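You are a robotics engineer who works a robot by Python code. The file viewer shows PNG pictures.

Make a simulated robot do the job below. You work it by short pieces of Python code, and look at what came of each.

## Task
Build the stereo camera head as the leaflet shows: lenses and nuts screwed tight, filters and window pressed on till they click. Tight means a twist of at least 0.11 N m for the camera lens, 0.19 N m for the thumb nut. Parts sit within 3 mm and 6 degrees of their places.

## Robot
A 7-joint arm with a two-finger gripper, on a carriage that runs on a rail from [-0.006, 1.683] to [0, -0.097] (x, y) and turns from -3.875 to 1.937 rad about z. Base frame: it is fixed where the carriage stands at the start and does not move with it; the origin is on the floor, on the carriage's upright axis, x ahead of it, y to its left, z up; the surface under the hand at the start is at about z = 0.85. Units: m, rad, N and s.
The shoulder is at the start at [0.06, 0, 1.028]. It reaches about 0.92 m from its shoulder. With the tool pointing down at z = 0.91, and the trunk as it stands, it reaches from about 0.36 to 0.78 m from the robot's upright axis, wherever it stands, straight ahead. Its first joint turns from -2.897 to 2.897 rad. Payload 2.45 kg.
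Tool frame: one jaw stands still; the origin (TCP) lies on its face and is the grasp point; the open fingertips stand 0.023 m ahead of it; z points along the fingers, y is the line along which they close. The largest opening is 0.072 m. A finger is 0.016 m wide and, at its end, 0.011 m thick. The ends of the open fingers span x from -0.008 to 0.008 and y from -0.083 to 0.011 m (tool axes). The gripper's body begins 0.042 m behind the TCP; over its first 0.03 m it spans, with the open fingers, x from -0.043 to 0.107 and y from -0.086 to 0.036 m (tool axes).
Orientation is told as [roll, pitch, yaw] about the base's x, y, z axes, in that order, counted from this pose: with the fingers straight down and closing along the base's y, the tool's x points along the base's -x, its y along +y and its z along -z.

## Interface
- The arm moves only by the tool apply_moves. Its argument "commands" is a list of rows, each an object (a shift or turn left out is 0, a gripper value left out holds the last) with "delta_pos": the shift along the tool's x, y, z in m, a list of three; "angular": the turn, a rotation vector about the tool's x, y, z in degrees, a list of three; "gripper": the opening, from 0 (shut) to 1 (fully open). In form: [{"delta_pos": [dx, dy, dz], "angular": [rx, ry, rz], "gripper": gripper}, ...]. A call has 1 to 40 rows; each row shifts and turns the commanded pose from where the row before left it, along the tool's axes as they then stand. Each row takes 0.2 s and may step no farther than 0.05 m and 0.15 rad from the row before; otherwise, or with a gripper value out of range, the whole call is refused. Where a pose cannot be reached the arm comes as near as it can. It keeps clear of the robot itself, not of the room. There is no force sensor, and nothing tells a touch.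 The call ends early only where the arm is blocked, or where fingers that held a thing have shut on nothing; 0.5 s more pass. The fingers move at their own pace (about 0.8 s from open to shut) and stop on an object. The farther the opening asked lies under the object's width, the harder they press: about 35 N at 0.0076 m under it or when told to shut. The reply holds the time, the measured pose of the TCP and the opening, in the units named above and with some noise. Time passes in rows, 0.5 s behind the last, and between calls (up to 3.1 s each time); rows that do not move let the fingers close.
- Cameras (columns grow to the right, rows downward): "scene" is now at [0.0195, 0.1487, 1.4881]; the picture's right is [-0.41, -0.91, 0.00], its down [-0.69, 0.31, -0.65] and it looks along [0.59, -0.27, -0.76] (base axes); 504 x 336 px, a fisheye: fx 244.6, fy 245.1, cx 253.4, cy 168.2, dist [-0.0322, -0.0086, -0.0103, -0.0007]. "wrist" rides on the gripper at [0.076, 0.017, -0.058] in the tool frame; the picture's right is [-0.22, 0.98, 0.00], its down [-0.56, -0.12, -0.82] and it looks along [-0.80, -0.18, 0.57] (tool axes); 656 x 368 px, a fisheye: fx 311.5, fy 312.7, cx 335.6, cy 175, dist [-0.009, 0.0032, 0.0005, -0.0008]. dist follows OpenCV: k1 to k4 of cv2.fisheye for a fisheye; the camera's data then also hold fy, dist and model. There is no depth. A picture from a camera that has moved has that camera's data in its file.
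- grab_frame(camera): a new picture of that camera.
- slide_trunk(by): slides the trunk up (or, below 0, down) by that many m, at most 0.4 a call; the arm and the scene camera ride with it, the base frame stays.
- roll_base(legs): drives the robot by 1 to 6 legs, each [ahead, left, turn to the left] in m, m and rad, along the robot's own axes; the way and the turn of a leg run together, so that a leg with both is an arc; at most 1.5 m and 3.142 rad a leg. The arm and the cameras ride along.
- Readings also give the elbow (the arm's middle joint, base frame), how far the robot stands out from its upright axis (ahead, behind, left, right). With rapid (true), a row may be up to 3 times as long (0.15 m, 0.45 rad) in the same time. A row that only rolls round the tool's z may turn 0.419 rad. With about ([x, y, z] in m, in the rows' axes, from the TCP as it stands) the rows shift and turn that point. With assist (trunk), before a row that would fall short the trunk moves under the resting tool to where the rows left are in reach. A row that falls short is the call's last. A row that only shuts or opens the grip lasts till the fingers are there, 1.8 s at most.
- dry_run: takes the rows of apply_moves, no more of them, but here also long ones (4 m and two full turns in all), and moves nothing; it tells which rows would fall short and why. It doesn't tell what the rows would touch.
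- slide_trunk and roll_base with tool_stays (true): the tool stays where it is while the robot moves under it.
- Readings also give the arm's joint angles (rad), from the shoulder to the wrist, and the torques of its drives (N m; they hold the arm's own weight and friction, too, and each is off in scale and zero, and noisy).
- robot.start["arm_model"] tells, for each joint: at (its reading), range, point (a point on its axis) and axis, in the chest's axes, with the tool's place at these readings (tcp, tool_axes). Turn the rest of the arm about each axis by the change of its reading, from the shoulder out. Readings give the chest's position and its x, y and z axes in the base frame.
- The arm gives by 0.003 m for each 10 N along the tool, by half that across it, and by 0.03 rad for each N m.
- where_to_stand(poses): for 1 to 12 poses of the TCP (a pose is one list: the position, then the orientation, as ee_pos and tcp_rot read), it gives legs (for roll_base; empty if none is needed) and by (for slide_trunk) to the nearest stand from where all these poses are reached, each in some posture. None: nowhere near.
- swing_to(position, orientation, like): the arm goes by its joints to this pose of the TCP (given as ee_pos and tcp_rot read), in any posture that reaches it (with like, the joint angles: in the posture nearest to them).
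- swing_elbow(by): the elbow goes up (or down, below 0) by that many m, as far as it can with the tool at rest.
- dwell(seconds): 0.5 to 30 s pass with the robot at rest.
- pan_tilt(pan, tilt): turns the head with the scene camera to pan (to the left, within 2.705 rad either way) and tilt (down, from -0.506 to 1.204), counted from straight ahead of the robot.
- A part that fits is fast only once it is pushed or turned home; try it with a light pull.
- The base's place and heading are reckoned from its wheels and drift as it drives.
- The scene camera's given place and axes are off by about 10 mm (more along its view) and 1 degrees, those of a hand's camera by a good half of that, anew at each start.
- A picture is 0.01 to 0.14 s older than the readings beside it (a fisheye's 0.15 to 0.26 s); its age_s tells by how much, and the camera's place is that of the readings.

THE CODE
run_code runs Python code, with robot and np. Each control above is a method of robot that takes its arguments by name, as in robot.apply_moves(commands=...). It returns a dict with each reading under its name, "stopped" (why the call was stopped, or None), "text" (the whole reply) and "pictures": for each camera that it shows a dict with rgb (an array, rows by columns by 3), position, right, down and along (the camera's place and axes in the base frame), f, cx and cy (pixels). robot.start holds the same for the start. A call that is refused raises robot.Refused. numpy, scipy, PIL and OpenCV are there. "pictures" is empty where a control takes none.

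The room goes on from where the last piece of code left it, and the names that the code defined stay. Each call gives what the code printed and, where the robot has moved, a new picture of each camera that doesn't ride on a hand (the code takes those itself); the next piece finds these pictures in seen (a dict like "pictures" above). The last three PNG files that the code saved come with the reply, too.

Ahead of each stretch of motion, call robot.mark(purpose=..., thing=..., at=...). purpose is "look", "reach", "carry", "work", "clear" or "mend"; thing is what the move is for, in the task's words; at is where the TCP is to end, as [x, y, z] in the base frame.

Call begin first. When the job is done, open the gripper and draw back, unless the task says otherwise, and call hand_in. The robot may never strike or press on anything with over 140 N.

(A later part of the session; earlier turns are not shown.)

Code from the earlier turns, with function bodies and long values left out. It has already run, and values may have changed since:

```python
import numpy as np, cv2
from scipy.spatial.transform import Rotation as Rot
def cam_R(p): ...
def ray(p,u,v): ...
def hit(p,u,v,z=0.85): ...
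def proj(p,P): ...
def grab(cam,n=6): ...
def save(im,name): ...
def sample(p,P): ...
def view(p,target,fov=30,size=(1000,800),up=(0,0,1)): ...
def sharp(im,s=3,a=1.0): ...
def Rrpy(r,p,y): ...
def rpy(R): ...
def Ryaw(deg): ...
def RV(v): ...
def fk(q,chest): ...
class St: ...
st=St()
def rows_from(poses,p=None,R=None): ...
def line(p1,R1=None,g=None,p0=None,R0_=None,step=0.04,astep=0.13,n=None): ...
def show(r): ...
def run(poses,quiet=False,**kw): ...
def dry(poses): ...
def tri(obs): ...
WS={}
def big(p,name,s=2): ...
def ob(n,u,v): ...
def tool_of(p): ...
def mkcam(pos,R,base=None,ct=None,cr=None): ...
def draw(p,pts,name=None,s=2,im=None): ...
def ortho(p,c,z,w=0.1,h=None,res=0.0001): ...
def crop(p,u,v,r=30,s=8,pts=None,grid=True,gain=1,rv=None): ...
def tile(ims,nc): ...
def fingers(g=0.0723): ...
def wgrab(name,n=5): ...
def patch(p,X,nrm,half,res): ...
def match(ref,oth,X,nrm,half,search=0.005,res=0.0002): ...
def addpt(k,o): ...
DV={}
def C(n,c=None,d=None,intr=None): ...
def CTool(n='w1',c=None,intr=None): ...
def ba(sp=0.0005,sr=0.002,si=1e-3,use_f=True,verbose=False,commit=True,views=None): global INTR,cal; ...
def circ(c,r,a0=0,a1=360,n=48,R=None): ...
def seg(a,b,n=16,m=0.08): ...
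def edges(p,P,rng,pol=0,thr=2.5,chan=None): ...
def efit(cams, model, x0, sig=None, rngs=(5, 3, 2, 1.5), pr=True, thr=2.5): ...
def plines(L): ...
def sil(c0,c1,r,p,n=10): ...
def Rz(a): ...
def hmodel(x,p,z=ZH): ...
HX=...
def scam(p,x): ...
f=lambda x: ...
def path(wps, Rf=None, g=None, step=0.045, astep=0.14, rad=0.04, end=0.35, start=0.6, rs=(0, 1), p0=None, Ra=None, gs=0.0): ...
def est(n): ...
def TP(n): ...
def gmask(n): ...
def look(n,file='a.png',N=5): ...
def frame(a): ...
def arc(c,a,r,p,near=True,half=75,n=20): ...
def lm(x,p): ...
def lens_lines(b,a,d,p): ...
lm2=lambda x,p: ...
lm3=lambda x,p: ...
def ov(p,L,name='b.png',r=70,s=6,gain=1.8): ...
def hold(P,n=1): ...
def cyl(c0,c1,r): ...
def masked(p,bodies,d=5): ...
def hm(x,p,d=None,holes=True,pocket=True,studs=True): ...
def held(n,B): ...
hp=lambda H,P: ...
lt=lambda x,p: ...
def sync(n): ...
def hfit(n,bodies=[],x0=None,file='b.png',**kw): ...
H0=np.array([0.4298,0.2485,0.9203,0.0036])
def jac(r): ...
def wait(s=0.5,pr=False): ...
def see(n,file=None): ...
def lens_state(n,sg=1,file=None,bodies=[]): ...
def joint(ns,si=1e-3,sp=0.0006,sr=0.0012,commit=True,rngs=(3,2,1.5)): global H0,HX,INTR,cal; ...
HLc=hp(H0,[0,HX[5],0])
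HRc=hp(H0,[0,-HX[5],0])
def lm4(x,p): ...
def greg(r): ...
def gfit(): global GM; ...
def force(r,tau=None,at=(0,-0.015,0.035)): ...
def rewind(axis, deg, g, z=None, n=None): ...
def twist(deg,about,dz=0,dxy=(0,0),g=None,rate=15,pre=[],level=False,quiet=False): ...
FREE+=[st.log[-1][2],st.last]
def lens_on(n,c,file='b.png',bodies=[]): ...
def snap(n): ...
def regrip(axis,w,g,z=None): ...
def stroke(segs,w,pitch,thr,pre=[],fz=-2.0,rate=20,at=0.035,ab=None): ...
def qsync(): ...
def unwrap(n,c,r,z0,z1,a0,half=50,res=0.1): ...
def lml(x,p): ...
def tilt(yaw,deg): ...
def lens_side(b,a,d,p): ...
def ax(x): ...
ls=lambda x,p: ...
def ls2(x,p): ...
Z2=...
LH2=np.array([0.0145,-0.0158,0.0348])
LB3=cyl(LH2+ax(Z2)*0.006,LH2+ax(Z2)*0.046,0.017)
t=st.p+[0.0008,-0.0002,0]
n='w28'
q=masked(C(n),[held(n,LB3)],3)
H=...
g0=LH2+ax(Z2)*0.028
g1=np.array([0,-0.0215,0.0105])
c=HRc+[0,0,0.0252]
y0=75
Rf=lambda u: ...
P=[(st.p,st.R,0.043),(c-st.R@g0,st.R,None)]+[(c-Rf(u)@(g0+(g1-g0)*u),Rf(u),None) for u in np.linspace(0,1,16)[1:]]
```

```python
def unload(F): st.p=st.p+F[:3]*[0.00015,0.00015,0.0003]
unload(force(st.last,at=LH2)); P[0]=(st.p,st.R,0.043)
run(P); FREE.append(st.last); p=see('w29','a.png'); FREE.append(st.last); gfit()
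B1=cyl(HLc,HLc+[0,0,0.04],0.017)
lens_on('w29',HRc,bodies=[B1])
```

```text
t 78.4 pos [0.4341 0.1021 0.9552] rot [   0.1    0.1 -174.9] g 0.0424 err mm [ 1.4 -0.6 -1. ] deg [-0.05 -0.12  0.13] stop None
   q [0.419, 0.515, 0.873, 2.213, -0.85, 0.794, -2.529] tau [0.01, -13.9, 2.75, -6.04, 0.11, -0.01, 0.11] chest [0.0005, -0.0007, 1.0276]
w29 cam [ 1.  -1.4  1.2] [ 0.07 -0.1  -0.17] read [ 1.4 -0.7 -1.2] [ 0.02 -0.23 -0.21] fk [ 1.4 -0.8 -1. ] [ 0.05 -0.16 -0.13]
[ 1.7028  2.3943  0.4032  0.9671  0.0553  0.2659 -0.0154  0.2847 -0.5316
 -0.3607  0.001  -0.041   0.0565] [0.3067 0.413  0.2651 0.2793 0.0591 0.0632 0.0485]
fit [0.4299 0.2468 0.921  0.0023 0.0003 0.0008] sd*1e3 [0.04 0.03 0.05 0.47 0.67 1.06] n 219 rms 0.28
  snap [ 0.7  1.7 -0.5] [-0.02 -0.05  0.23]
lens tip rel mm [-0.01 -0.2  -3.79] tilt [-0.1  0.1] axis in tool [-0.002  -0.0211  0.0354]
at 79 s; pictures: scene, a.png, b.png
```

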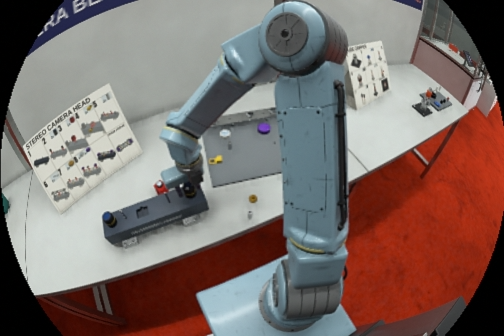

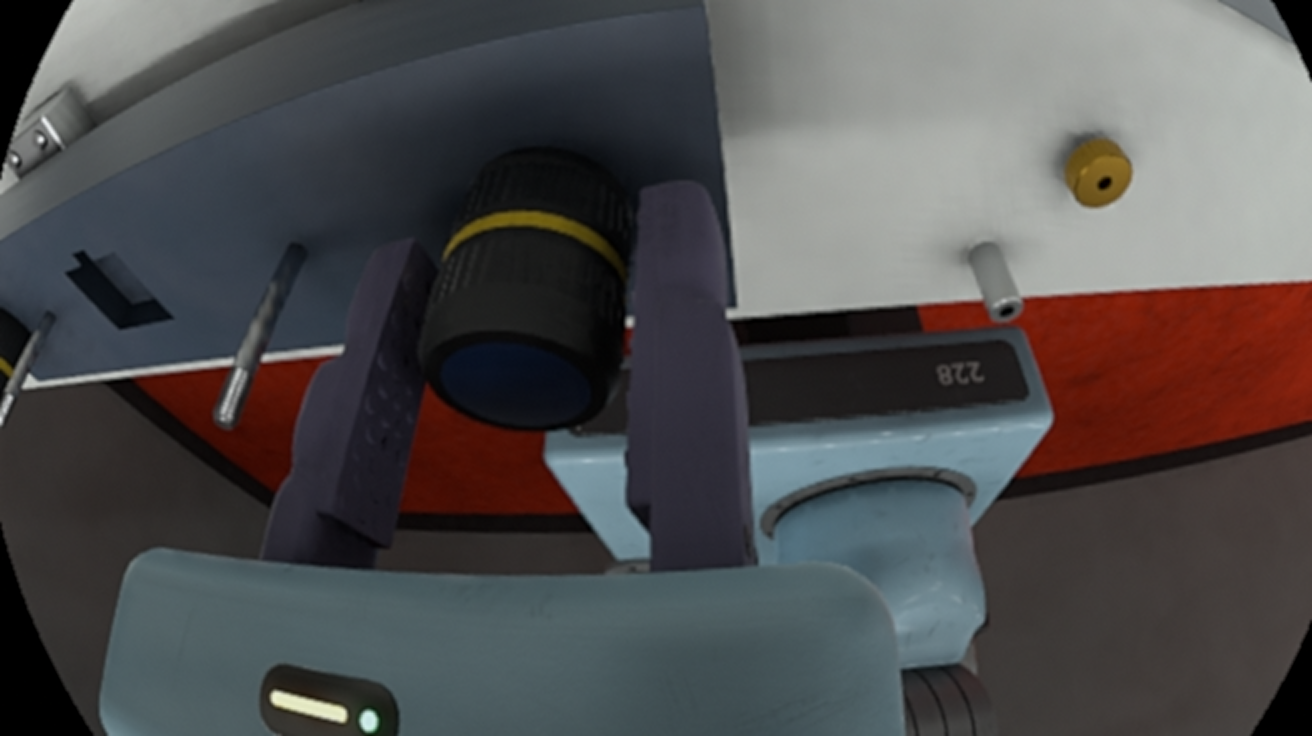

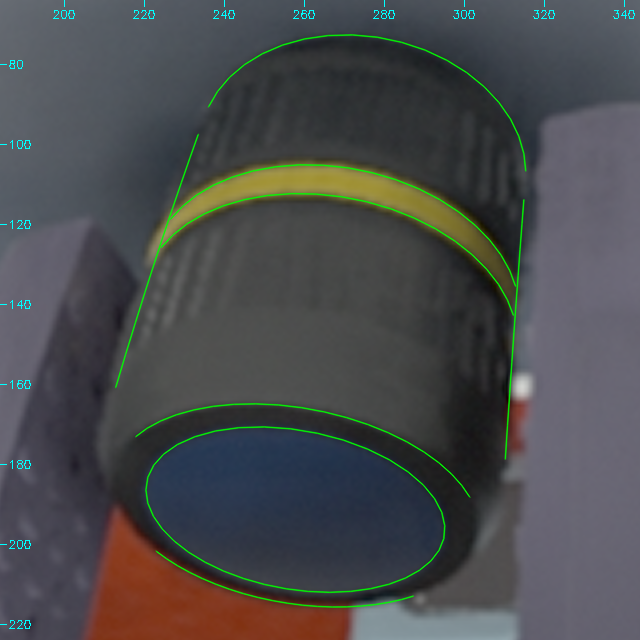

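```python
JV=['w12','w13','w14','w15','w16','w17','w18','w19','w20','w22','w29']
snap('w26') if not DV['w26'].any() and False else None
joint(JV); HLc=hp(H0,[0,HX[5],0]); HRc=hp(H0,[0,-HX[5],0]); print(HLc,HRc)
sync('w29'); F=stroke([175,175],0.0318,0.0008,0.16,pre=regrip(HRc,0.0318,0.029),rate=22)
```

```text
cal [-4.5401  4.0435  0.4978] [0.1565 0.5072 0.1148] sd [0.2825 0.2552 0.5124] [0.0325 0.0455 0.1218] intr [-0.  0.  0. -0.] [0.001  0.001  0.001  0.0003] fing [0.0076 0.023  0.0008]
H [0.4298 0.2479 0.9203 0.0042] dims [ 0.1601  0.0372  0.1253  0.0124  0.0782 -0.0603  0.0467  0.0027  0.0253
  0.0153  0.0183] sd b 0.3583225176352259 med res [0.18, 0.15, 0.27, 0.19, 0.19, 0.2, 0.17, 0.17, 0.11, 0.12, 0.2]
   w12 [-0.61  0.81  0.03] [ 0.03  0.   -0.05]
   w13 [ 0.43 -0.53  0.08] [-0.02  0.01 -0.04]
   w14 [ 0.18  0.5  -0.63] [-0.03  0.08  0.03]
   w15 [-0.52  0.05  0.09] [-0.1   0.01 -0.08]
   w16 [ 0.47 -0.19 -0.35] [ 0.02 -0.01  0.01]
   w17 [-0.22  0.14  0.51] [0.01 0.05 0.04]
   w18 [-0.17 -0.03  0.38] [-0.03  0.01  0.08]
   w19 [ 0.21  0.54 -0.  ] [-0.05  0.03 -0.03]
   w20 [ 0.05 -0.99  0.31] [-0.01  0.04 -0.03]
   w22 [-0.02 -0.45  0.05] [ 0.01  0.06 -0.04]
   w29 [ 0.21  0.15 -0.47] [ 0.05 -0.03  0.09]
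[0.4293 0.3732 0.9203] [0.4304 0.1226 0.9203]
175 yaw 9.9 cmd 9.9 z 0.9552 q7 0.117 tau7 -0.07 F [-0.15  0.79  2.82 -0.12] g 0.0317
350 yaw -165.4 cmd -165.1 z 0.9552 q7 2.456 tau7 -0.05 F [-0.44  0.76 -4.81 -0.06] g 0.0317
at 84 s; pictures: scene
```

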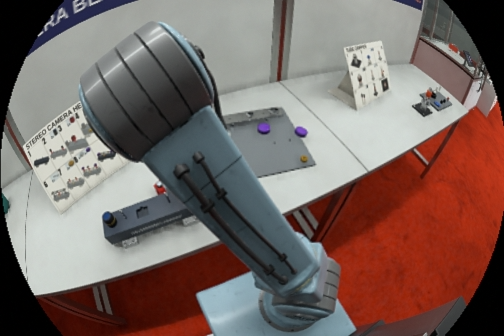

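```python
rewind(HRc,360,0.041,z=st.p[2]+0.001); FREE.append(st.last); qsync()
F=stroke([188,187],0.0318,0.0008,0.16,pre=regrip(HRc,0.0318,0.029),rate=23.6)
p=see('w30','a.png'); lens_on('w30',HRc,bodies=[B1])
```

```text
(long rows)
t 88.7 pos [0.4338 0.1047 0.9553] rot [   0.3    0.2 -165.1] g 0.0407 err mm [-1.8  1.9  0.1] deg [-0.22 -0.3  -0.03] stop None
   q [0.421, 0.525, 0.887, 2.21, -0.874, 0.806, -2.676] tau [-0.39, -15.15, 3.63, -5.48, 0.15, -0.12, 0.1] chest [0.0004, -0.0006, 1.0276]
188 yaw 6.4 cmd 6.9 z 0.9533 q7 0.138 tau7 0.07 F [ 3.52 -2.58  0.32  0.08] g 0.0317
375 yaw 179.3 cmd 179.9 z 0.9538 q7 2.655 tau7 0.0 F [-1.49 -2.93 -0.07 -0.02] g 0.0317
w30 cam [ 0.  -1.   0.5] [ 0.08  0.06 -0.62] read [1.1 0.7 0. ] [ 0.12  0.11 -0.66] fk [ 1.2 -0.   0.4] [ 0.17 -0.   -0.53]
fit [ 0.4295  0.2481  0.9198  0.0044 -0.0027  0.0022] sd*1e3 [0.03 0.03 0.05 0.41 0.6  1.02] n 228 rms 0.27
  snap [ 0.3 -0.2  0.1] [ 0.16 -0.12 -0.01]
lens tip rel mm [ 0.26 -0.09 -5.12] tilt [-0.1 -0. ] axis in tool [-0.0005 -0.016   0.034 ]
at 94 s; pictures: scene, a.png, b.png
```

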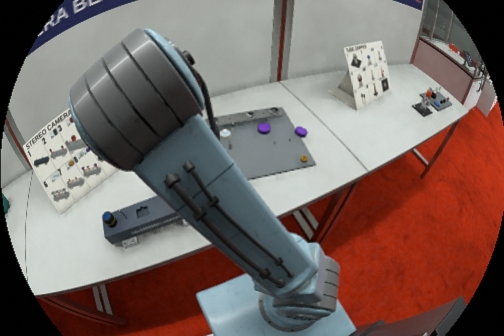

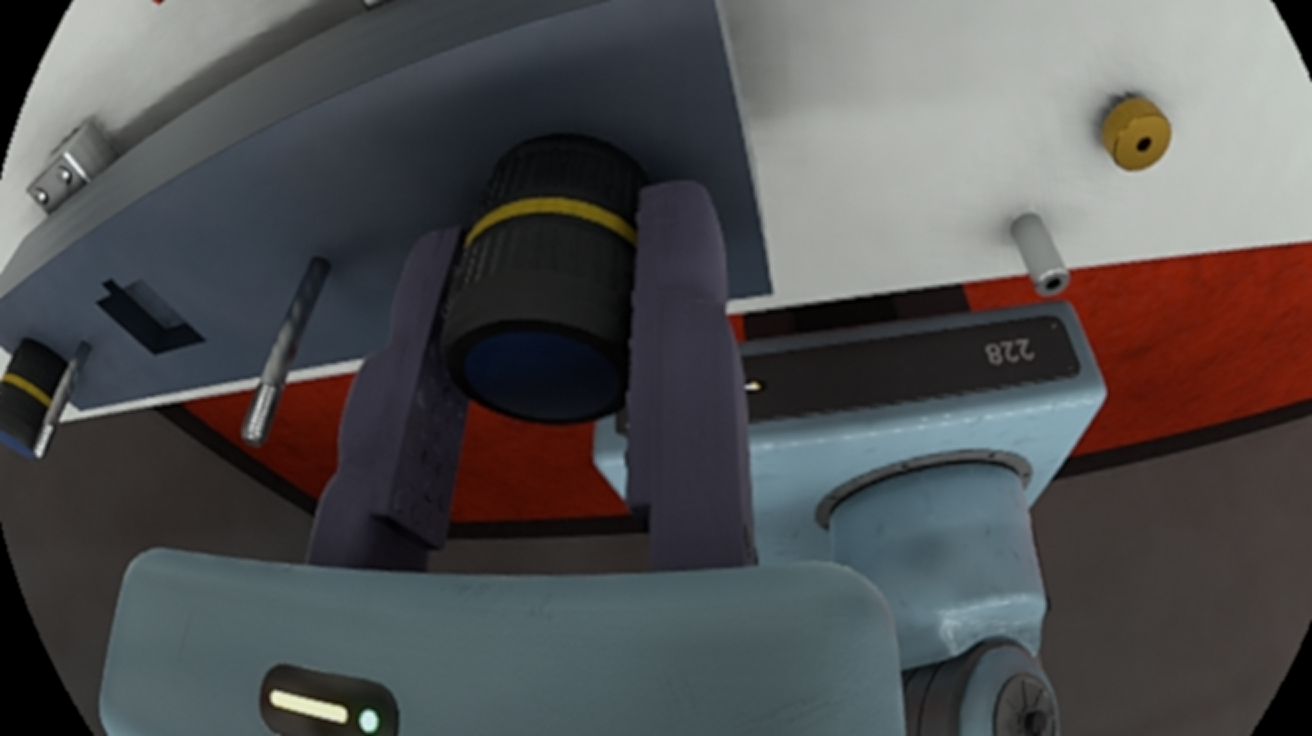

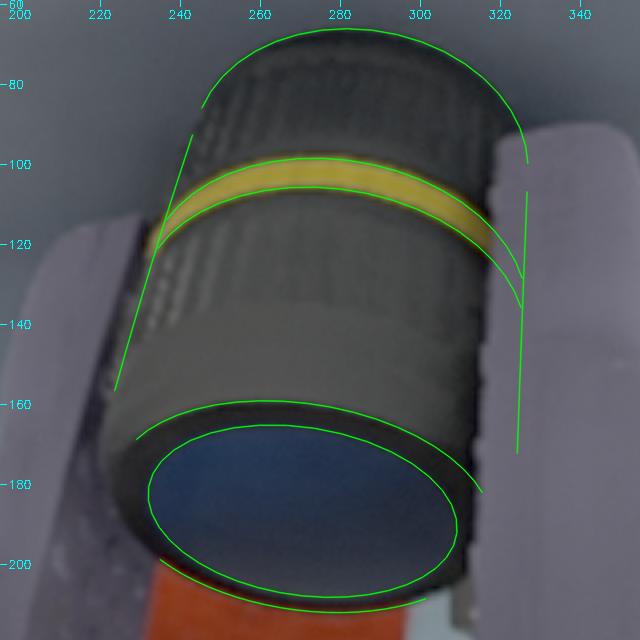

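```python
rewind(HRc,375,0.041); FREE.append(st.last); qsync()
F=stroke([230,50,45,40],0.0318,0.0008,0.12,pre=regrip(HRc,0.0318,0.029),rate=23.1)
p=see('w31','a.png'); print(force(st.last)); lens_on('w31',HRc,bodies=[B1])
```

```text
(long rows)
t 98.2 pos [0.4375 0.1013 0.9539] rot [   0.1   -0.3 -164.8] g 0.0413 err mm [ 1.9 -1.5  0.1] deg [-0.19  0.25  0.28] stop None
   q [0.45, 0.546, 0.916, 2.203, -0.901, 0.829, -2.679] tau [-0.17, -13.88, 3.11, -5.71, 0.02, -0.07, 0.06] chest [0.0003, -0.0007, 1.0276]
230 yaw -35.5 cmd -34.9 z 0.9526 q7 0.742 tau7 0.01 F [-0.07 -2.82  0.19  0.  ] g 0.0314
280 yaw -85.3 cmd -84.9 z 0.953 q7 1.401 tau7 0.12 F [-0.92  1.27 -3.21  0.06] g 0.0314
325 yaw -130.0 cmd -129.9 z 0.9526 q7 1.981 tau7 0.24 F [-2.25 -0.95 -2.73  0.18] g 0.0314
w31 cam [-0.2  0.5 -0.8] [ 0.14  0.17 -0.15] read [-0.6  0.6 -0.7] [ 0.12 -0.03 -0.14] fk [ 0.1 -0.6 -0.9] [ 0.1   0.05 -0.3 ]
[-0.62 -0.41  0.5  -0.  ]
fit [ 0.4292  0.249   0.9199  0.0073  0.0007 -0.0019] sd*1e3 [0.15 0.03 0.13 1.28 1.08 0.92] n 92 rms 0.24
  snap [ 0.3 -1.1  0.4] [-0.04  0.11 -0.18]
lens tip rel mm [ 0.33  0.21 -5.52] tilt [0.4 0. ] axis in tool [ 0.0002 -0.0161  0.0328]
at 104 s; pictures: scene, a.png, b.png
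```

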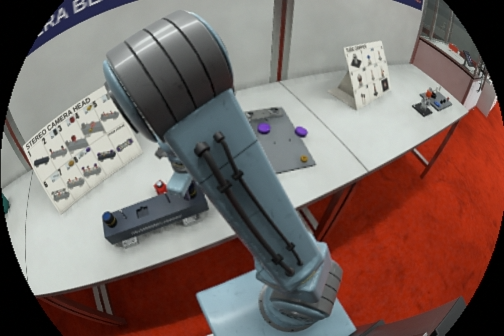

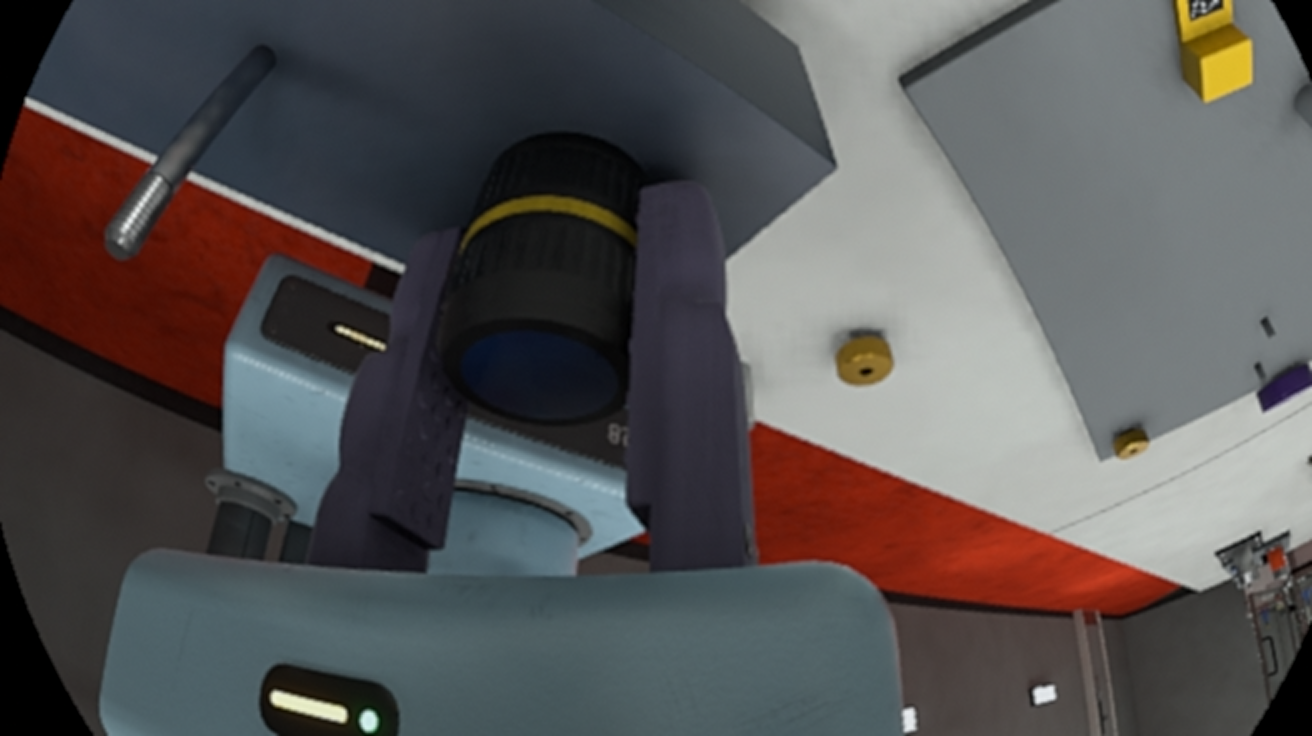

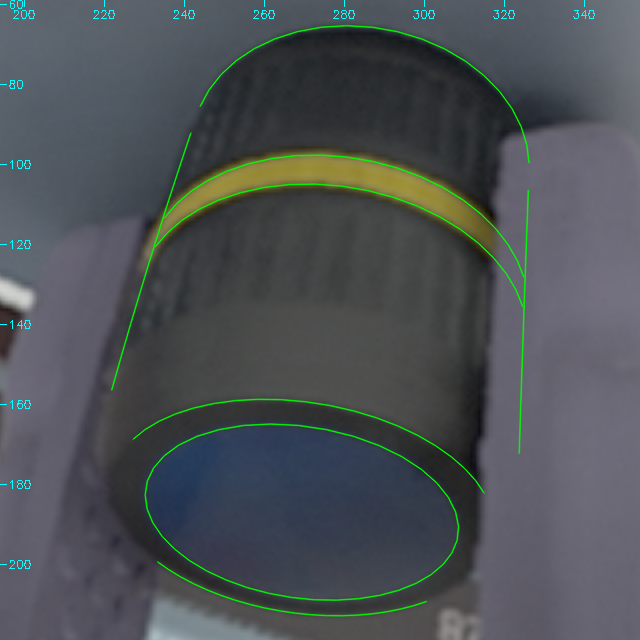

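```python
twist(6,[0,-0.016,0.03],rate=3,pre=rows_from([(st.p,st.R,0.0258)])); print(force(st.last))
p=see('w32'); print(force(st.last),st.last['joint torques']); lens_on('w32',HRc,file=None,bodies=[B1])
U=[unwrap(n,HRc,0.0163,0.004,0.030,-130+180-25) for n in ['w31','w32']]
save(255*(np.vstack(U).clip(0,255)/120)**0.6,'a.png')
lens_on('w22',HLc,file=None)
PV=['w2','w16','w17','w23','w26','w19']
save(tile([crop(C(n),*proj(C(n),[0.523,0.205,0.875]),r=56,s=4,gain=1.5) for n in PV],3),'b.png')
```

```text
t 104.7 pos [0.4418 0.1114 0.9529] rot [  -0.1    0.  -135.4] g 0.0316 err mm [ 0.3 -0.  -0.4] deg [0.04 0.04 0.47] stop None
   q [-0.744, 0.449, -0.567, 2.183, 0.237, 0.71, 2.053] tau [-1.09, -15.45, -2.33, -4.37, 0.5, 0.72, 0.37] chest [0.0006, -0.0008, 1.0276]
[-2.6   1.54 -0.35  0.33]
w32 cam [ 0.3  0.3 -0.5] [ 0.13 -0.11  0.34] read [ 0.2  0.1 -0.4] [0.04 0.04 0.36] fk [ 0.3  0.8 -0.5] [ 0.11 -0.16  0.4 ]
[-1.98  1.1  -1.26  0.36] [-0.63, -14.9, -2.2, -4.8, 0.39, 0.63, 0.43]
fit [ 0.4298  0.2481  0.9202  0.0063  0.0002 -0.002 ] sd*1e3 [0.16 0.03 0.13 1.35 1.17 0.98] n 97 rms 0.27
  snap [-0.2 -0.2  0.1] [-0.01  0.11 -0.12]
lens tip rel mm [ 0.26  0.15 -5.56] tilt [ 0.4 -0. ] axis in tool [-0.0002 -0.0159  0.0328]
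fit [ 0.4299  0.2479  0.9203  0.0043  0.0003 -0.002 ] sd*1e3 [0.07 0.02 0.06 0.68 0.54 0.93] n 141 rms 0.22
  snap [ 0.  -0.4  0.1] [-0.01  0.17 -0.05]
lens tip rel mm [-0.41 -0.2  -5.63] tilt [-0.   0.1] axis in tool [-0.0006 -0.016   0.0324]
at 105 s; pictures: scene, a.png, b.png
```

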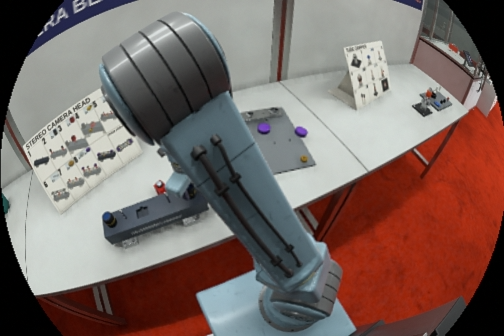

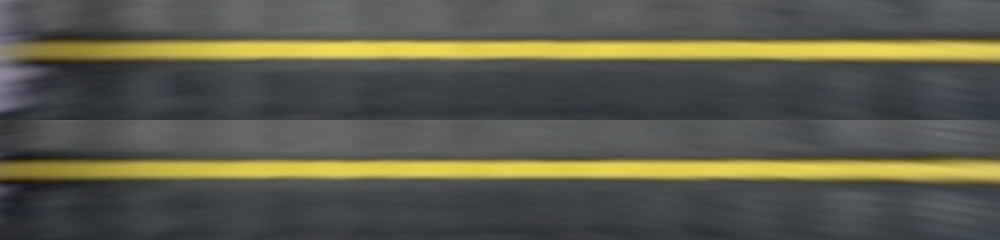

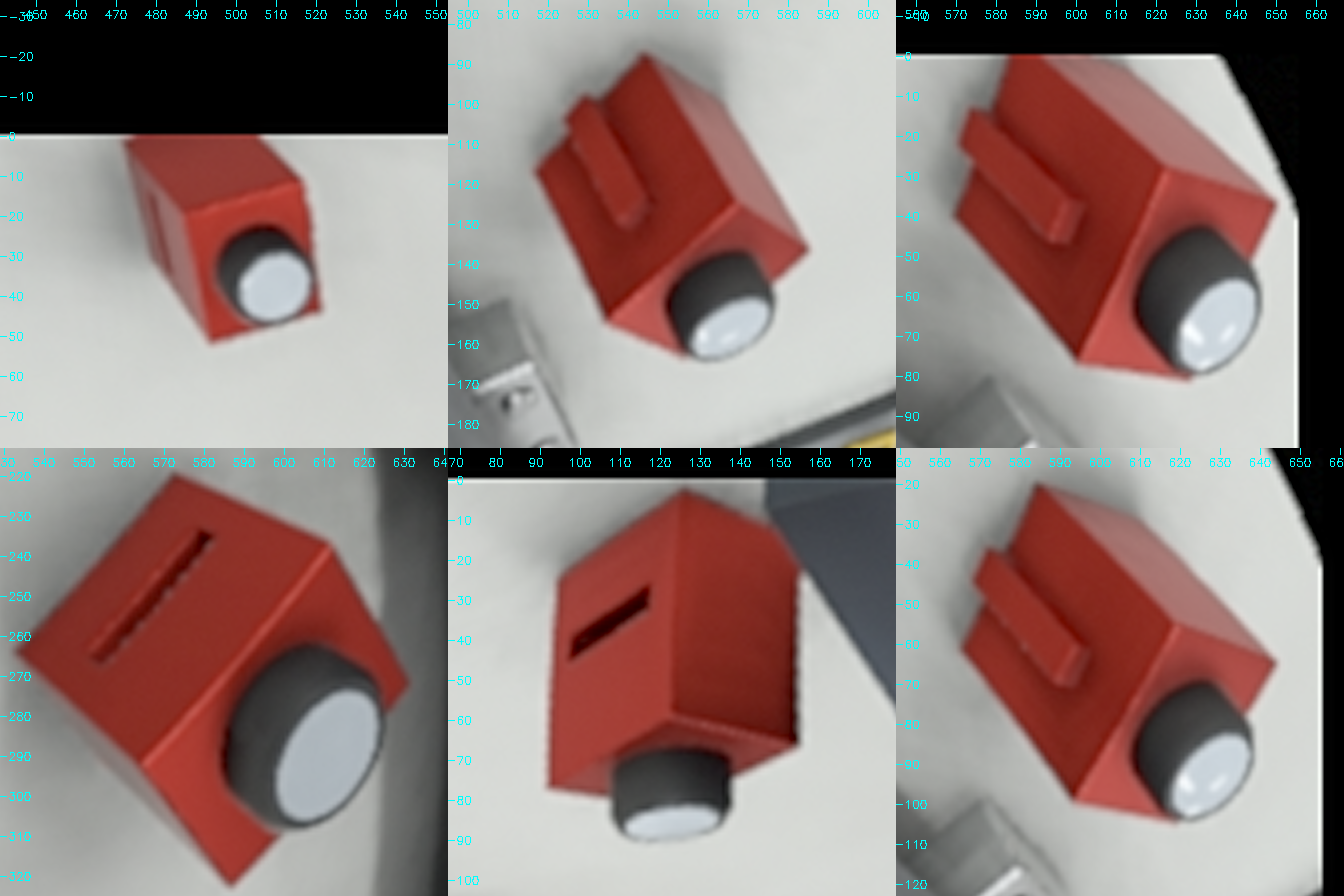

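```python
for n in ['w26','w27','w28']: DV[n]=np.zeros(6)
def box_lines(c,R,lo,hi,p,n=10,skip=None):
    lo=np.array(lo,float);hi=np.array(hi,float); v=R.T@(p['position']-c); M=[]
    for k in range(3):
        i,j=[m for m in range(3) if m!=k]
        for si in (0,1):
            for sj in (0,1):
                vi=v[i]>hi[i] if si else v[i]<lo[i]; vj=v[j]>hi[j] if sj else v[j]<lo[j]
                key=(id(p),tuple(np.round(p['position'],5)),skip,k,si,sj); vis=VIS.setdefault(key,vi or vj)
                if not vis: continue
                a=lo.copy(); a[i]=(lo,hi)[si][i]; a[j]=(lo,hi)[sj][j]; b=a.copy(); b[k]=hi[k]
                M.append(seg(c+R@a,c+R@b,n))
    return M
VIS={}
def proj_lines(c,R,d,p):
    hx,hy,h,rb,hb,rg,sw,s0,s1=d; c=np.array(c); T=lambda P:np.array(P,float)@R.T+c
    M=box_lines(c,R,[-hx,-hy,0],[hx,hy,h],p)+[T(circ([0,0,hb],rg,n=24))]+sil(T([0,0,h]),T([0,0,hb-0.001]),rb,p,5)
    if VIS.setdefault((id(p),'slot'),(R.T@(p['position']-c))[0]<-0.04): M+=[T(seg([-hx,-sw,s0],[-hx,sw,s0],10)),T(seg([-hx,-sw,s1],[-hx,sw,s1],10)),T(seg([-hx,-sw,s0],[-hx,-sw,s1],3,.3)),T(seg([-hx,sw,s0],[-hx,sw,s1],3,.3))]
    return M
print(tri([(C('w23'),565,292),(C('w26'),92,77),(C('w16'),585,136),(C('w17'),650,37)]))
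print(tri([(C('w23'),612,236.5),(C('w26'),122.5,57),(C('w2'),487,19)]))
print(tri([(C('w23'),631.5,271),(C('w26'),155,66),(C('w16'),534,154),(C('w17'),600,77)]))
print(tri([(C('w23'),586.5,322.5),(C('w16'),567,124),(C('w17'),622,27.5)]))
print(tri([(C('w23'),572.5,219),(C('w26'),126,2)]))
print(tri([(C('w23'),579,233),(C('w26'),117.5,26)]),tri([(C('w23'),553.5,267),(C('w26'),97,45)]))
```

```text
(array([0.5458, 0.2012, 0.8914]), [array([-1.1,  1.3]), array([-0.4, -0.1]), array([-0.4,  0.7]), array([-0.5,  0.3])])
(array([0.5143, 0.185 , 0.8911]), [array([-0.4,  1. ]), array([0.5, 0.7]), array([-0.8, -0.5])])
(array([0.5015, 0.2103, 0.8913]), [array([-1. ,  0.9]), array([-0.6, -0. ]), array([-0.6,  0.9]), array([-0.3,  0.3])])
(array([0.5329, 0.2266, 0.8911]), [array([-1. ,  0.6]), array([-0.4,  0.4]), array([-0.1,  0.3])])
(array([0.5142, 0.1848, 0.8523]), [array([0.3, 0.2]), array([-0.3, -0.3])])
(array([0.5199, 0.187 , 0.8674]), [array([0.1, 0.1]), array([-0.1, -0.1])]) (array([0.5405, 0.1976, 0.8709]), [array([0.5, 0.3]), array([-0.3, -0.3])])
at 105 s; pictures: none, as the robot has not moved
```

```python
cams=[masked(C(n),[]) for n in ['w16','w17','w18','w23','w26']]
for j,q in enumerate(cams): q['j']=j
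def pm(x,p): return proj_lines(x[:3]+x[13+3*p['j']:16+3*p['j']],Rz(x[3]),x[4:13],p)
PX=efit(cams,pm,np.r_[0.5236,0.2058,0.8512,np.radians(117.2),0.0142,0.0177,0.040,0.011,0.0505,0.009,0.0115,0.0165,0.0195,np.zeros(15)],sig=[.01]*3+[.1]+[.003]*9+[.0007]*15,rngs=(3,2,1.5,1.2))
save(tile([ov(q,pm(PX,q),None,r=56,s=4,gain=1.3) for q in cams],3),'a.png')
PD=PX[4:13]
save(tile([crop(C(n),*proj(C(n),[0.572,0.005,0.862]),r=28,s=8,gain=1.0) for n in ['w2','w1','w31','w32','w15','w16']],3),'b.png')
```

```text
fit [ 0.524   0.2058  0.852   2.0486  0.0146  0.0177  0.0394  0.0106  0.0501
  0.009   0.0115  0.0151  0.019   0.0003  0.0001 -0.      0.0003 -0.0001
 -0.0001  0.0003  0.0001  0.0001 -0.0004 -0.0004  0.0001 -0.0004  0.0003
 -0.0001] sd*1e3 [0.31 0.34 0.42 1.27 0.04 0.04 0.09 0.04 0.11 0.04 0.08 0.12 0.09 0.32
 0.46 0.35 0.32 0.42 0.34 0.32 0.43 0.34 0.36 0.43 0.34 0.34 0.55 0.34] n 622 rms 0.25
at 105 s; pictures: a.png, b.png
```

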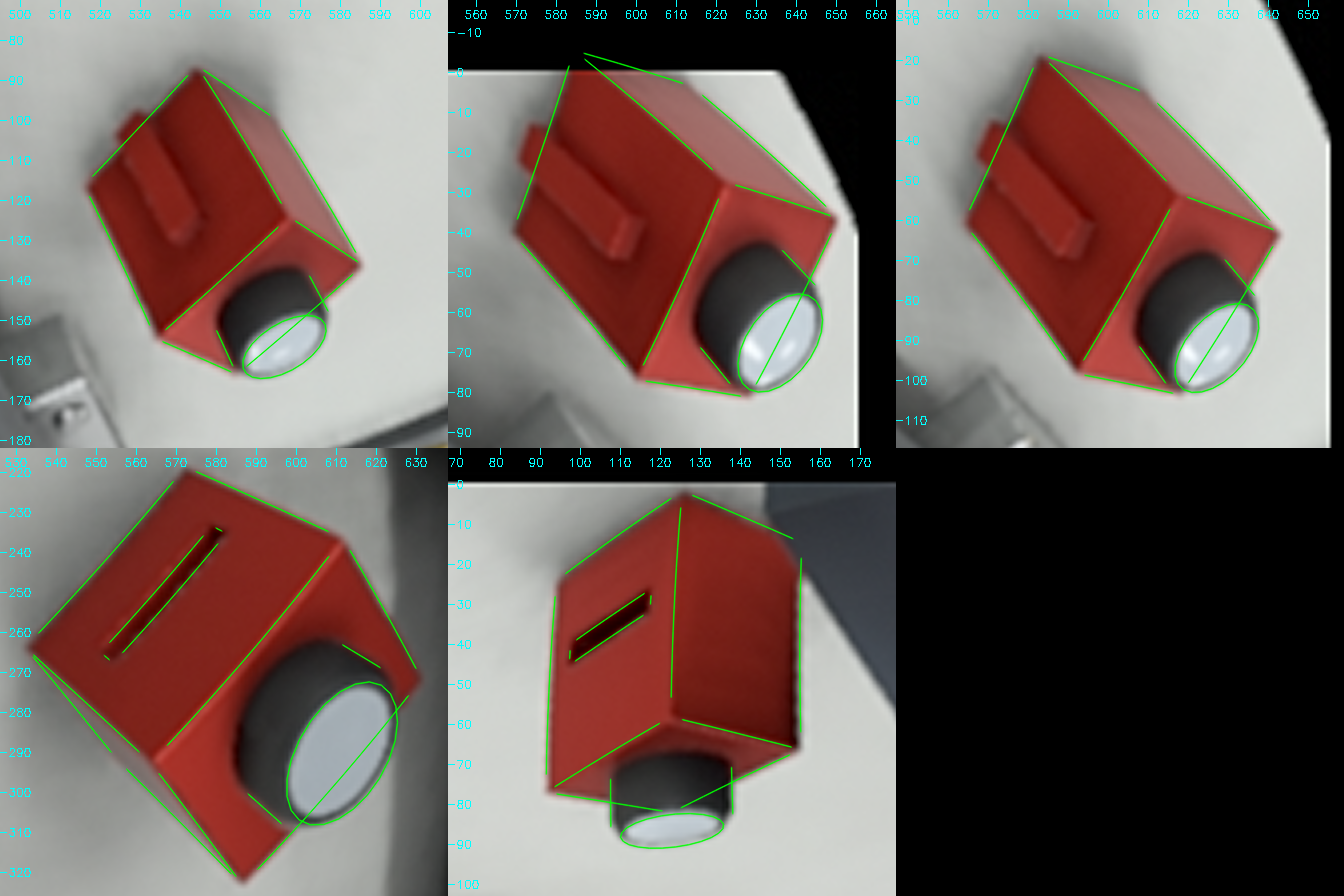

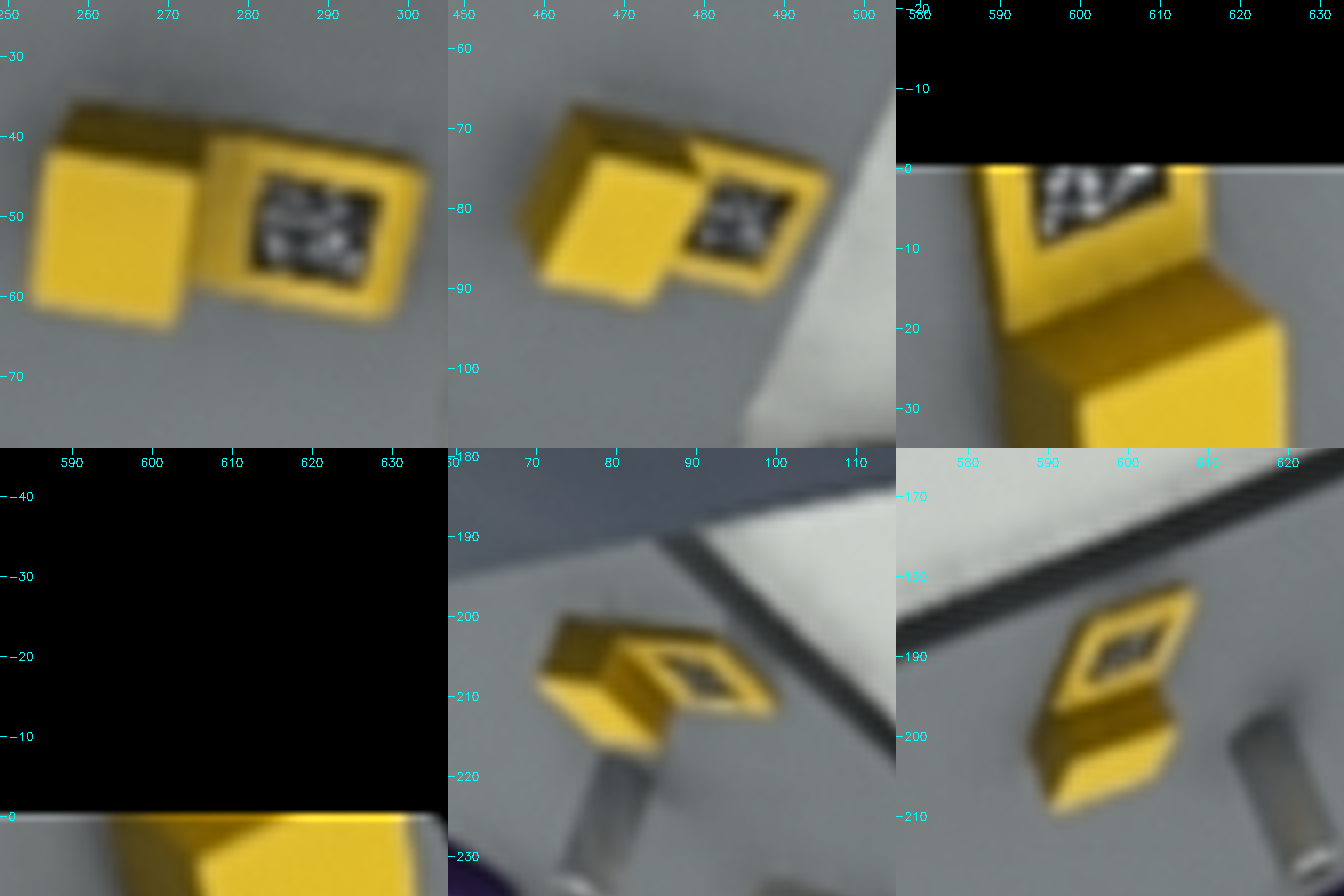

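```python
def yaw_now(): return np.degrees(rpy(st.R)[2])
def yawf(y0,y1): return lambda u:Ryaw(y0+(y1-y0)*u)
sync('w32'); unload(force(st.last)); R=Ryaw(-135.4); t=HRc-R@[0,-0.0215,0]; t[2]=st.p[2]
robot.mark(purpose='clear',thing='camera lens',at=list(t+[0,0,0.04]))
run([(st.p,st.R,0.043),(t+[0,0,0.003],R,None),(t+[0,0,0.02],R,None),(t+[0,0,0.042],Ryaw(-128),None)],quiet=True)
yp=np.degrees(PX[3]); R=Ryaw(yp); tg=PX[:3]-R@[0,-0.0225,0.045]; pre=tg+[0,0,0.045]+R@[0.01,0,0]
robot.mark(purpose='reach',thing='projector',at=list(tg))
P=path([st.p+[0.02,0.005,0.02],np.r_[pre[:2],1.01],pre],yawf(-128,yp),g=0.056,step=0.03,astep=0.38,rs=(0,0.75),rad=0.03)
run(P,rapid=True); FREE.append(st.last); p=see('w33','a.png')
pm1=lambda x,p:proj_lines(x[:3],Rz(x[3]),PD,p)
P1=efit([p],pm1,PX[:4],sig=[.01,.01,.002,.1],rngs=(7,5,3,2,1.5)); ov(p,pm1(P1,p),gain=1.3)
```

```text
t 110.2 pos [0.5074 0.1866 0.9407] rot [ -0.1  -0.1 116.7] g 0.0552 err mm [-1.2 -0.  -1.3] deg [ 0.13  0.   -0.66] stop None
   q [-0.091, 0.604, 0.417, 1.892, -0.571, 0.834, -1.545] tau [-0.27, -20.59, 1.52, -6.86, 0.0, -0.22, 0.1] chest [0.0005, -0.0007, 1.0276]
w33 cam [-1.5 -0.3 -0.8] [ 0.29 -0.12 -0.77] read [-1.3 -0.  -1. ] [ 0.13  0.   -0.72] fk [-0.6 -0.3 -1.2] [ 0.2  -0.11 -0.71]
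fit [0.5232 0.2053 0.8526 2.0442] sd*1e3 [0.02 0.09 0.12 1.9 ] n 132 rms 0.32
at 111 s; pictures: scene, a.png, b.png
```

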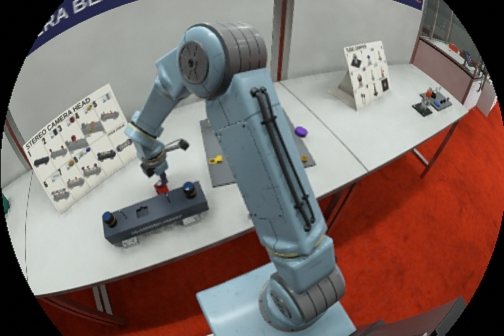

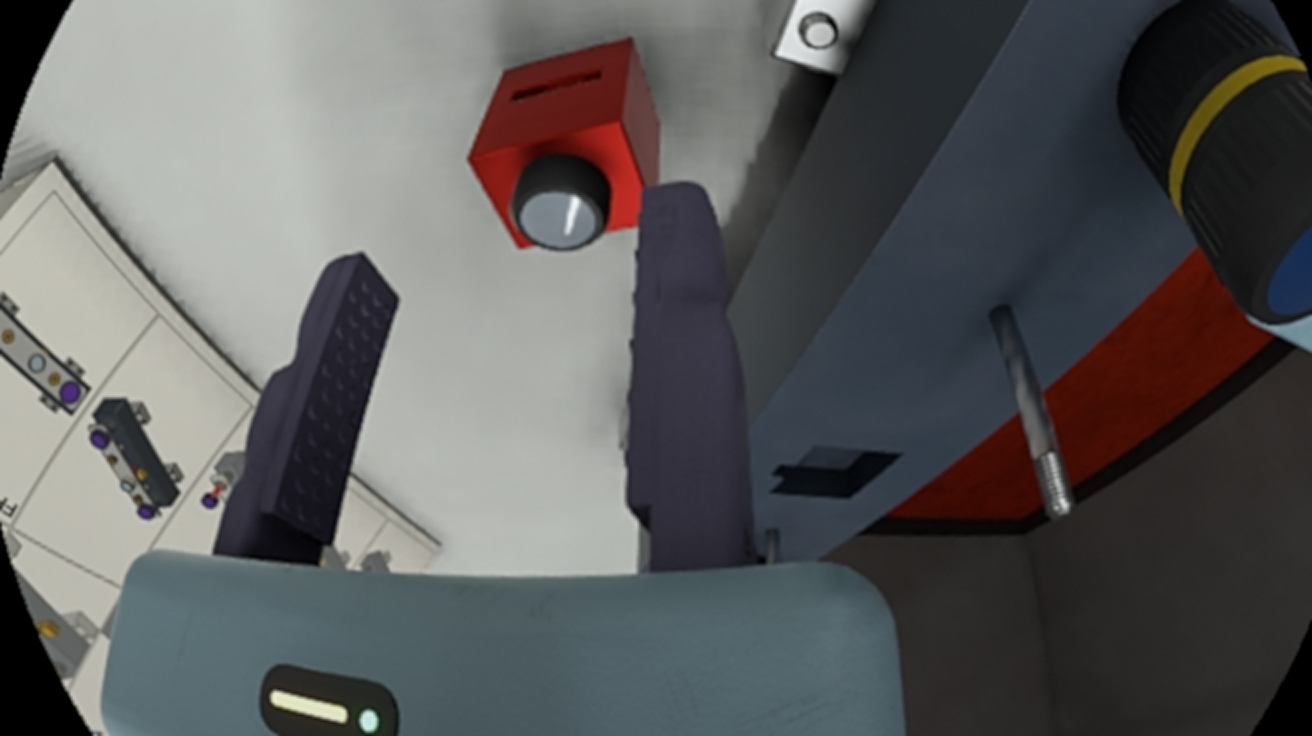

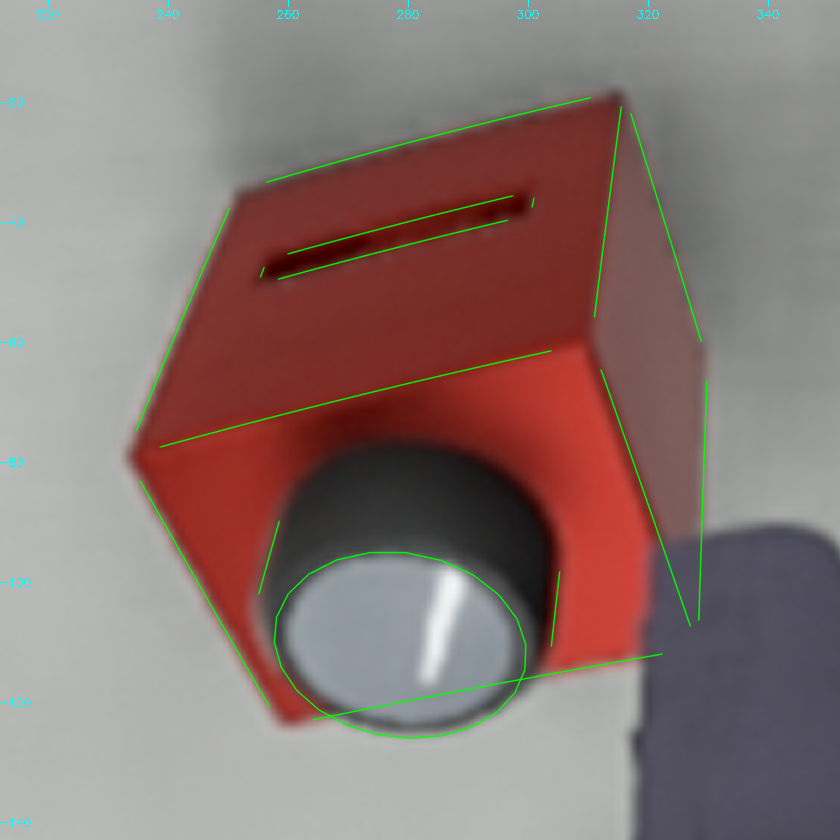

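```python
sync('w33'); R=Ryaw(117.3); tg=np.array([0.5233,0.2058,0.8515])-R@[0,-0.0208,0.045]
run(path([tg+[0,0,0.028],tg],R,step=0.02,rad=0.01)); FREE.append(st.last); p=see('w34','a.png')
PD[5]=0.0084
pm2=lambda x,p:proj_lines(x[:3],Rz(x[3]),x[4:],p)
P1=efit([p],pm2,np.r_[PX[:4],PD],sig=[.01,.01,.0003,.1]+[.0003]*9,rngs=(7,5,3,2,1.5)); ov(p,pm2(P1,p),gain=1.3,r=90,s=5)
tp,tR=TP('w34'); print(tR.T@(P1[:3]-tp))
```

```text
t 111.7 pos [0.5057 0.1969 0.8963] rot [  0.5   0.1 117.5] g 0.0552 err mm [ 0.9  0.6 -0.2] deg [-0.31  0.35  0.21] stop None
   q [-0.143, 0.684, 0.379, 1.902, -0.6, 0.74, -1.464] tau [0.46, -20.64, 1.87, -6.44, -0.11, -0.03, 0.12] chest [0.0006, -0.0007, 1.0276]
w34 cam [2.  1.2 0.4] [-0.15  0.1   0.33] read [2.3 0.6 0.9] [-0.34  0.15  0.27] fk [1.4 0.  0.7] [-0.25  0.2   0.31]
fit [0.5245 0.2058 0.8521 2.0499 0.0144 0.0178 0.0397 0.0107 0.0499 0.0085
 0.011  0.0156 0.0189] sd*1e3 [0.03 0.22 0.25 2.39 0.07 0.06 0.11 0.05 0.13 0.05 0.09 0.3  0.1 ] n 131 rms 0.39
[ 0.0004 -0.0197  0.045 ]
at 112 s; pictures: scene, a.png, b.png
```

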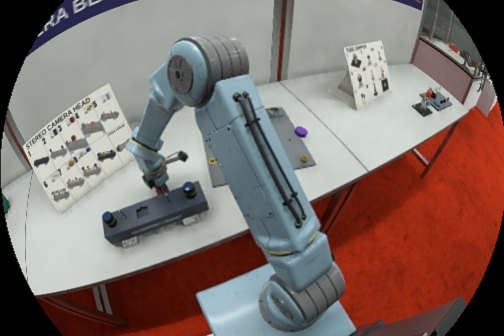

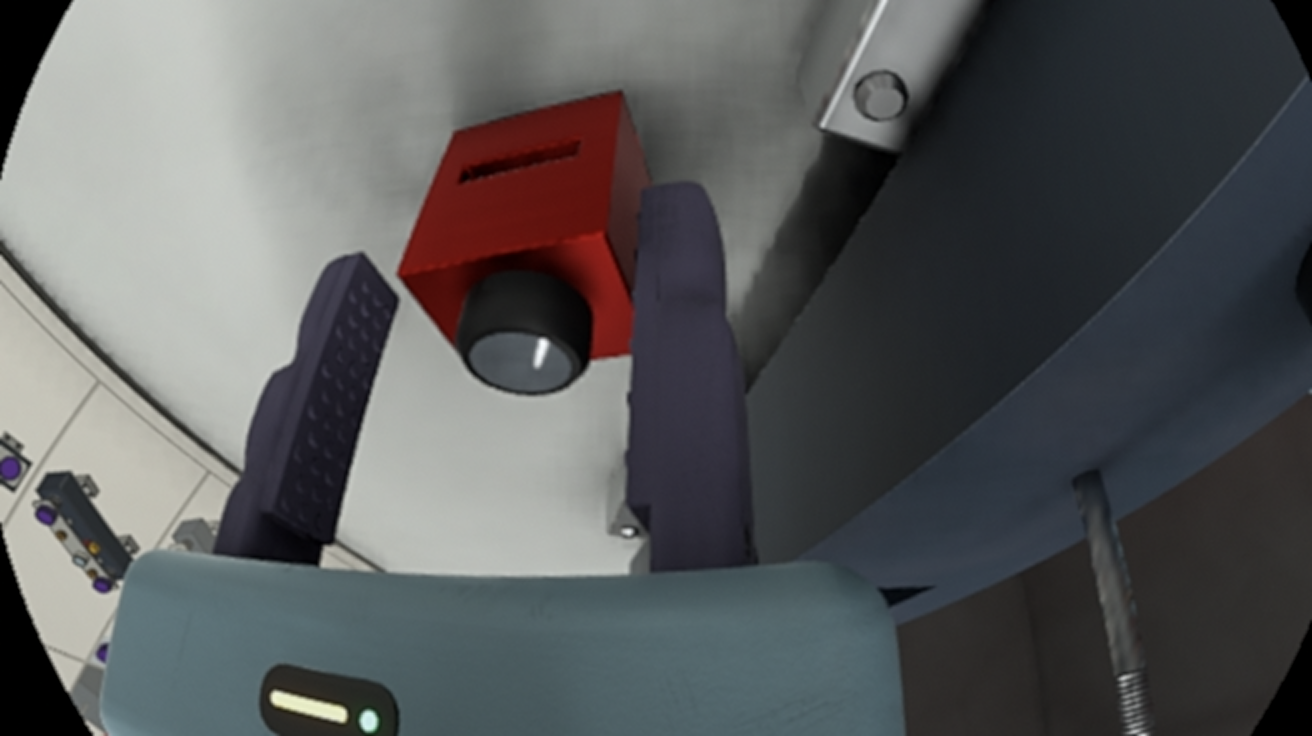

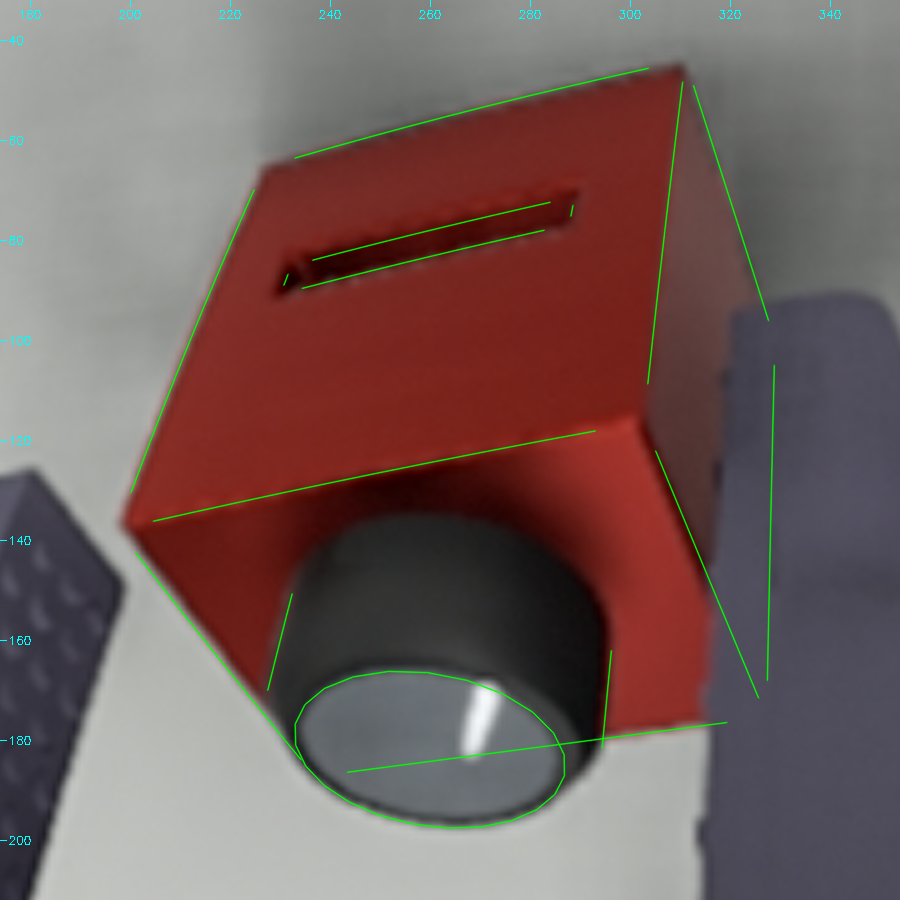

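```python
PD=P1[4:].copy(); PD[6:]=[0.0115,0.0150,0.0190]
t=st.p+st.R@[0,-0.002,0]
run([(t,st.R,0.04),(t,st.R,0.0)]); assert 0.033<st.last['grip_width']<0.038
qsync(); PK=hp(H0,[0,HX[11],0]); R=Ryaw(np.degrees(H0[3])); PH=np.array([0.0003,-0.0178,0.045]); ti=PK+[0,0,0.008]-R@PH
robot.mark(purpose='carry',thing='projector',at=list(ti-[0,0,0.019]))
run(path([np.r_[st.p[:2],1.015],np.r_[ti[:2],1.015],ti],R,rs=(0.15,0.88),rad=0.04,step=0.04,astep=0.22),rapid=True); FREE.append(st.last); p=see('w35','a.png'); FREE.append(st.last); gfit()
RT=np.diag([-1.,1,-1])
pt=lambda x,p:proj_lines(x[:3],RV(x[3:6])@RT,x[6:],p)
pc=CTool('w35'); PZ=efit([pc],pt,np.r_[PH,0,0,0,PD],sig=[.01,.001,.001,.01,.01,.01]+[.0002]*9,rngs=(7,5,3,2,1.5)); ov(pc,pt(PZ,pc),'c.png',gain=1.3,r=90,s=4)
def corners(c,R,lo,hi): return np.array([[x,y,z] for x in (lo[0],hi[0]) for y in (lo[1],hi[1]) for z in (lo[2],hi[2])])@R.T+c
PB=corners(PZ[:3],RT,[-.0148,-.018,0],[.0148,.018,.05]); B2=cyl(HRc,HRc+[0,0,0.04],0.017)
H=hfit('w35',[held('w35',PB),B1,B2],holes=False); snap('w35')
print('pocket-bottom',1000*(PK-held('w35',PZ[:3])),np.degrees(Rot.from_matrix(TP('w35')[1]@RV(PZ[3:6])@RT@Rz(-H0[3])).as_rotvec()))
```

```text
t 113.3 pos [0.5078 0.1976 0.897 ] rot [  0.3   0.2 117.6] g 0.0356 err mm [1.2 0.4 0.5] deg [-0.34  0.15  0.27] stop None
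   q [-0.143, 0.689, 0.379, 1.895, -0.602, 0.742, -1.468] tau [0.29, -20.66, 1.75, -6.33, -0.08, -0.15, 0.04] chest [0.0005, -0.0007, 1.0276]
t 116.4 pos [0.4312 0.2897 0.9719] rot [ 0.2 -0.1  0.1] g 0.0356 err mm [ 1.3 -1.3 -1.4] deg [ 0.17 -0.06 -0.12] stop None
   q [-0.661, 0.487, 0.002, 1.922, -0.223, 0.853, 0.435] tau [0.29, -19.24, -0.54, -6.73, -0.01, 0.03, 0.08] chest [0.0004, -0.0008, 1.0276]
w35 cam [ 1.6 -2.  -1.7] [-0.01 -0.    0.1 ] read [ 1.4 -1.2 -1.3] [ 0.17 -0.06 -0.01] fk [ 0.1 -3.1 -1.9] [ 0.05  0.05 -0.02]
[ 1.2893  2.8965  0.2861  0.9401  0.0683  0.2729 -0.0153  0.3184 -0.5763
 -0.244   0.0059 -0.0316  0.0598] [0.3057 0.4479 0.2633 0.2786 0.0583 0.0644 0.049 ]
fit [-0.0002 -0.0174  0.0441 -0.0032 -0.0049 -0.002   0.0147  0.0179  0.0401
  0.0106  0.0496  0.0085  0.0116  0.0152  0.0188] sd*1e3 [0.29 0.14 0.33 1.98 2.66 2.54 0.12 0.08 0.12 0.08 0.14 0.07 0.08 0.09
 0.1 ] n 112 rms 0.31
fit [ 0.4307  0.2488  0.9194  0.0048 -0.     -0.0021] sd*1e3 [0.03 0.02 0.04 0.46 0.38 0.84] n 209 rms 0.32
  snap [-0.8 -0.8  0.9] [ 0.    0.12 -0.04]
pocket-bottom [-1.15    2.0818 -8.2575] [ 0.2495 -0.1858  0.1344]
at 117 s; pictures: scene, a.png, c.png, b.png
```

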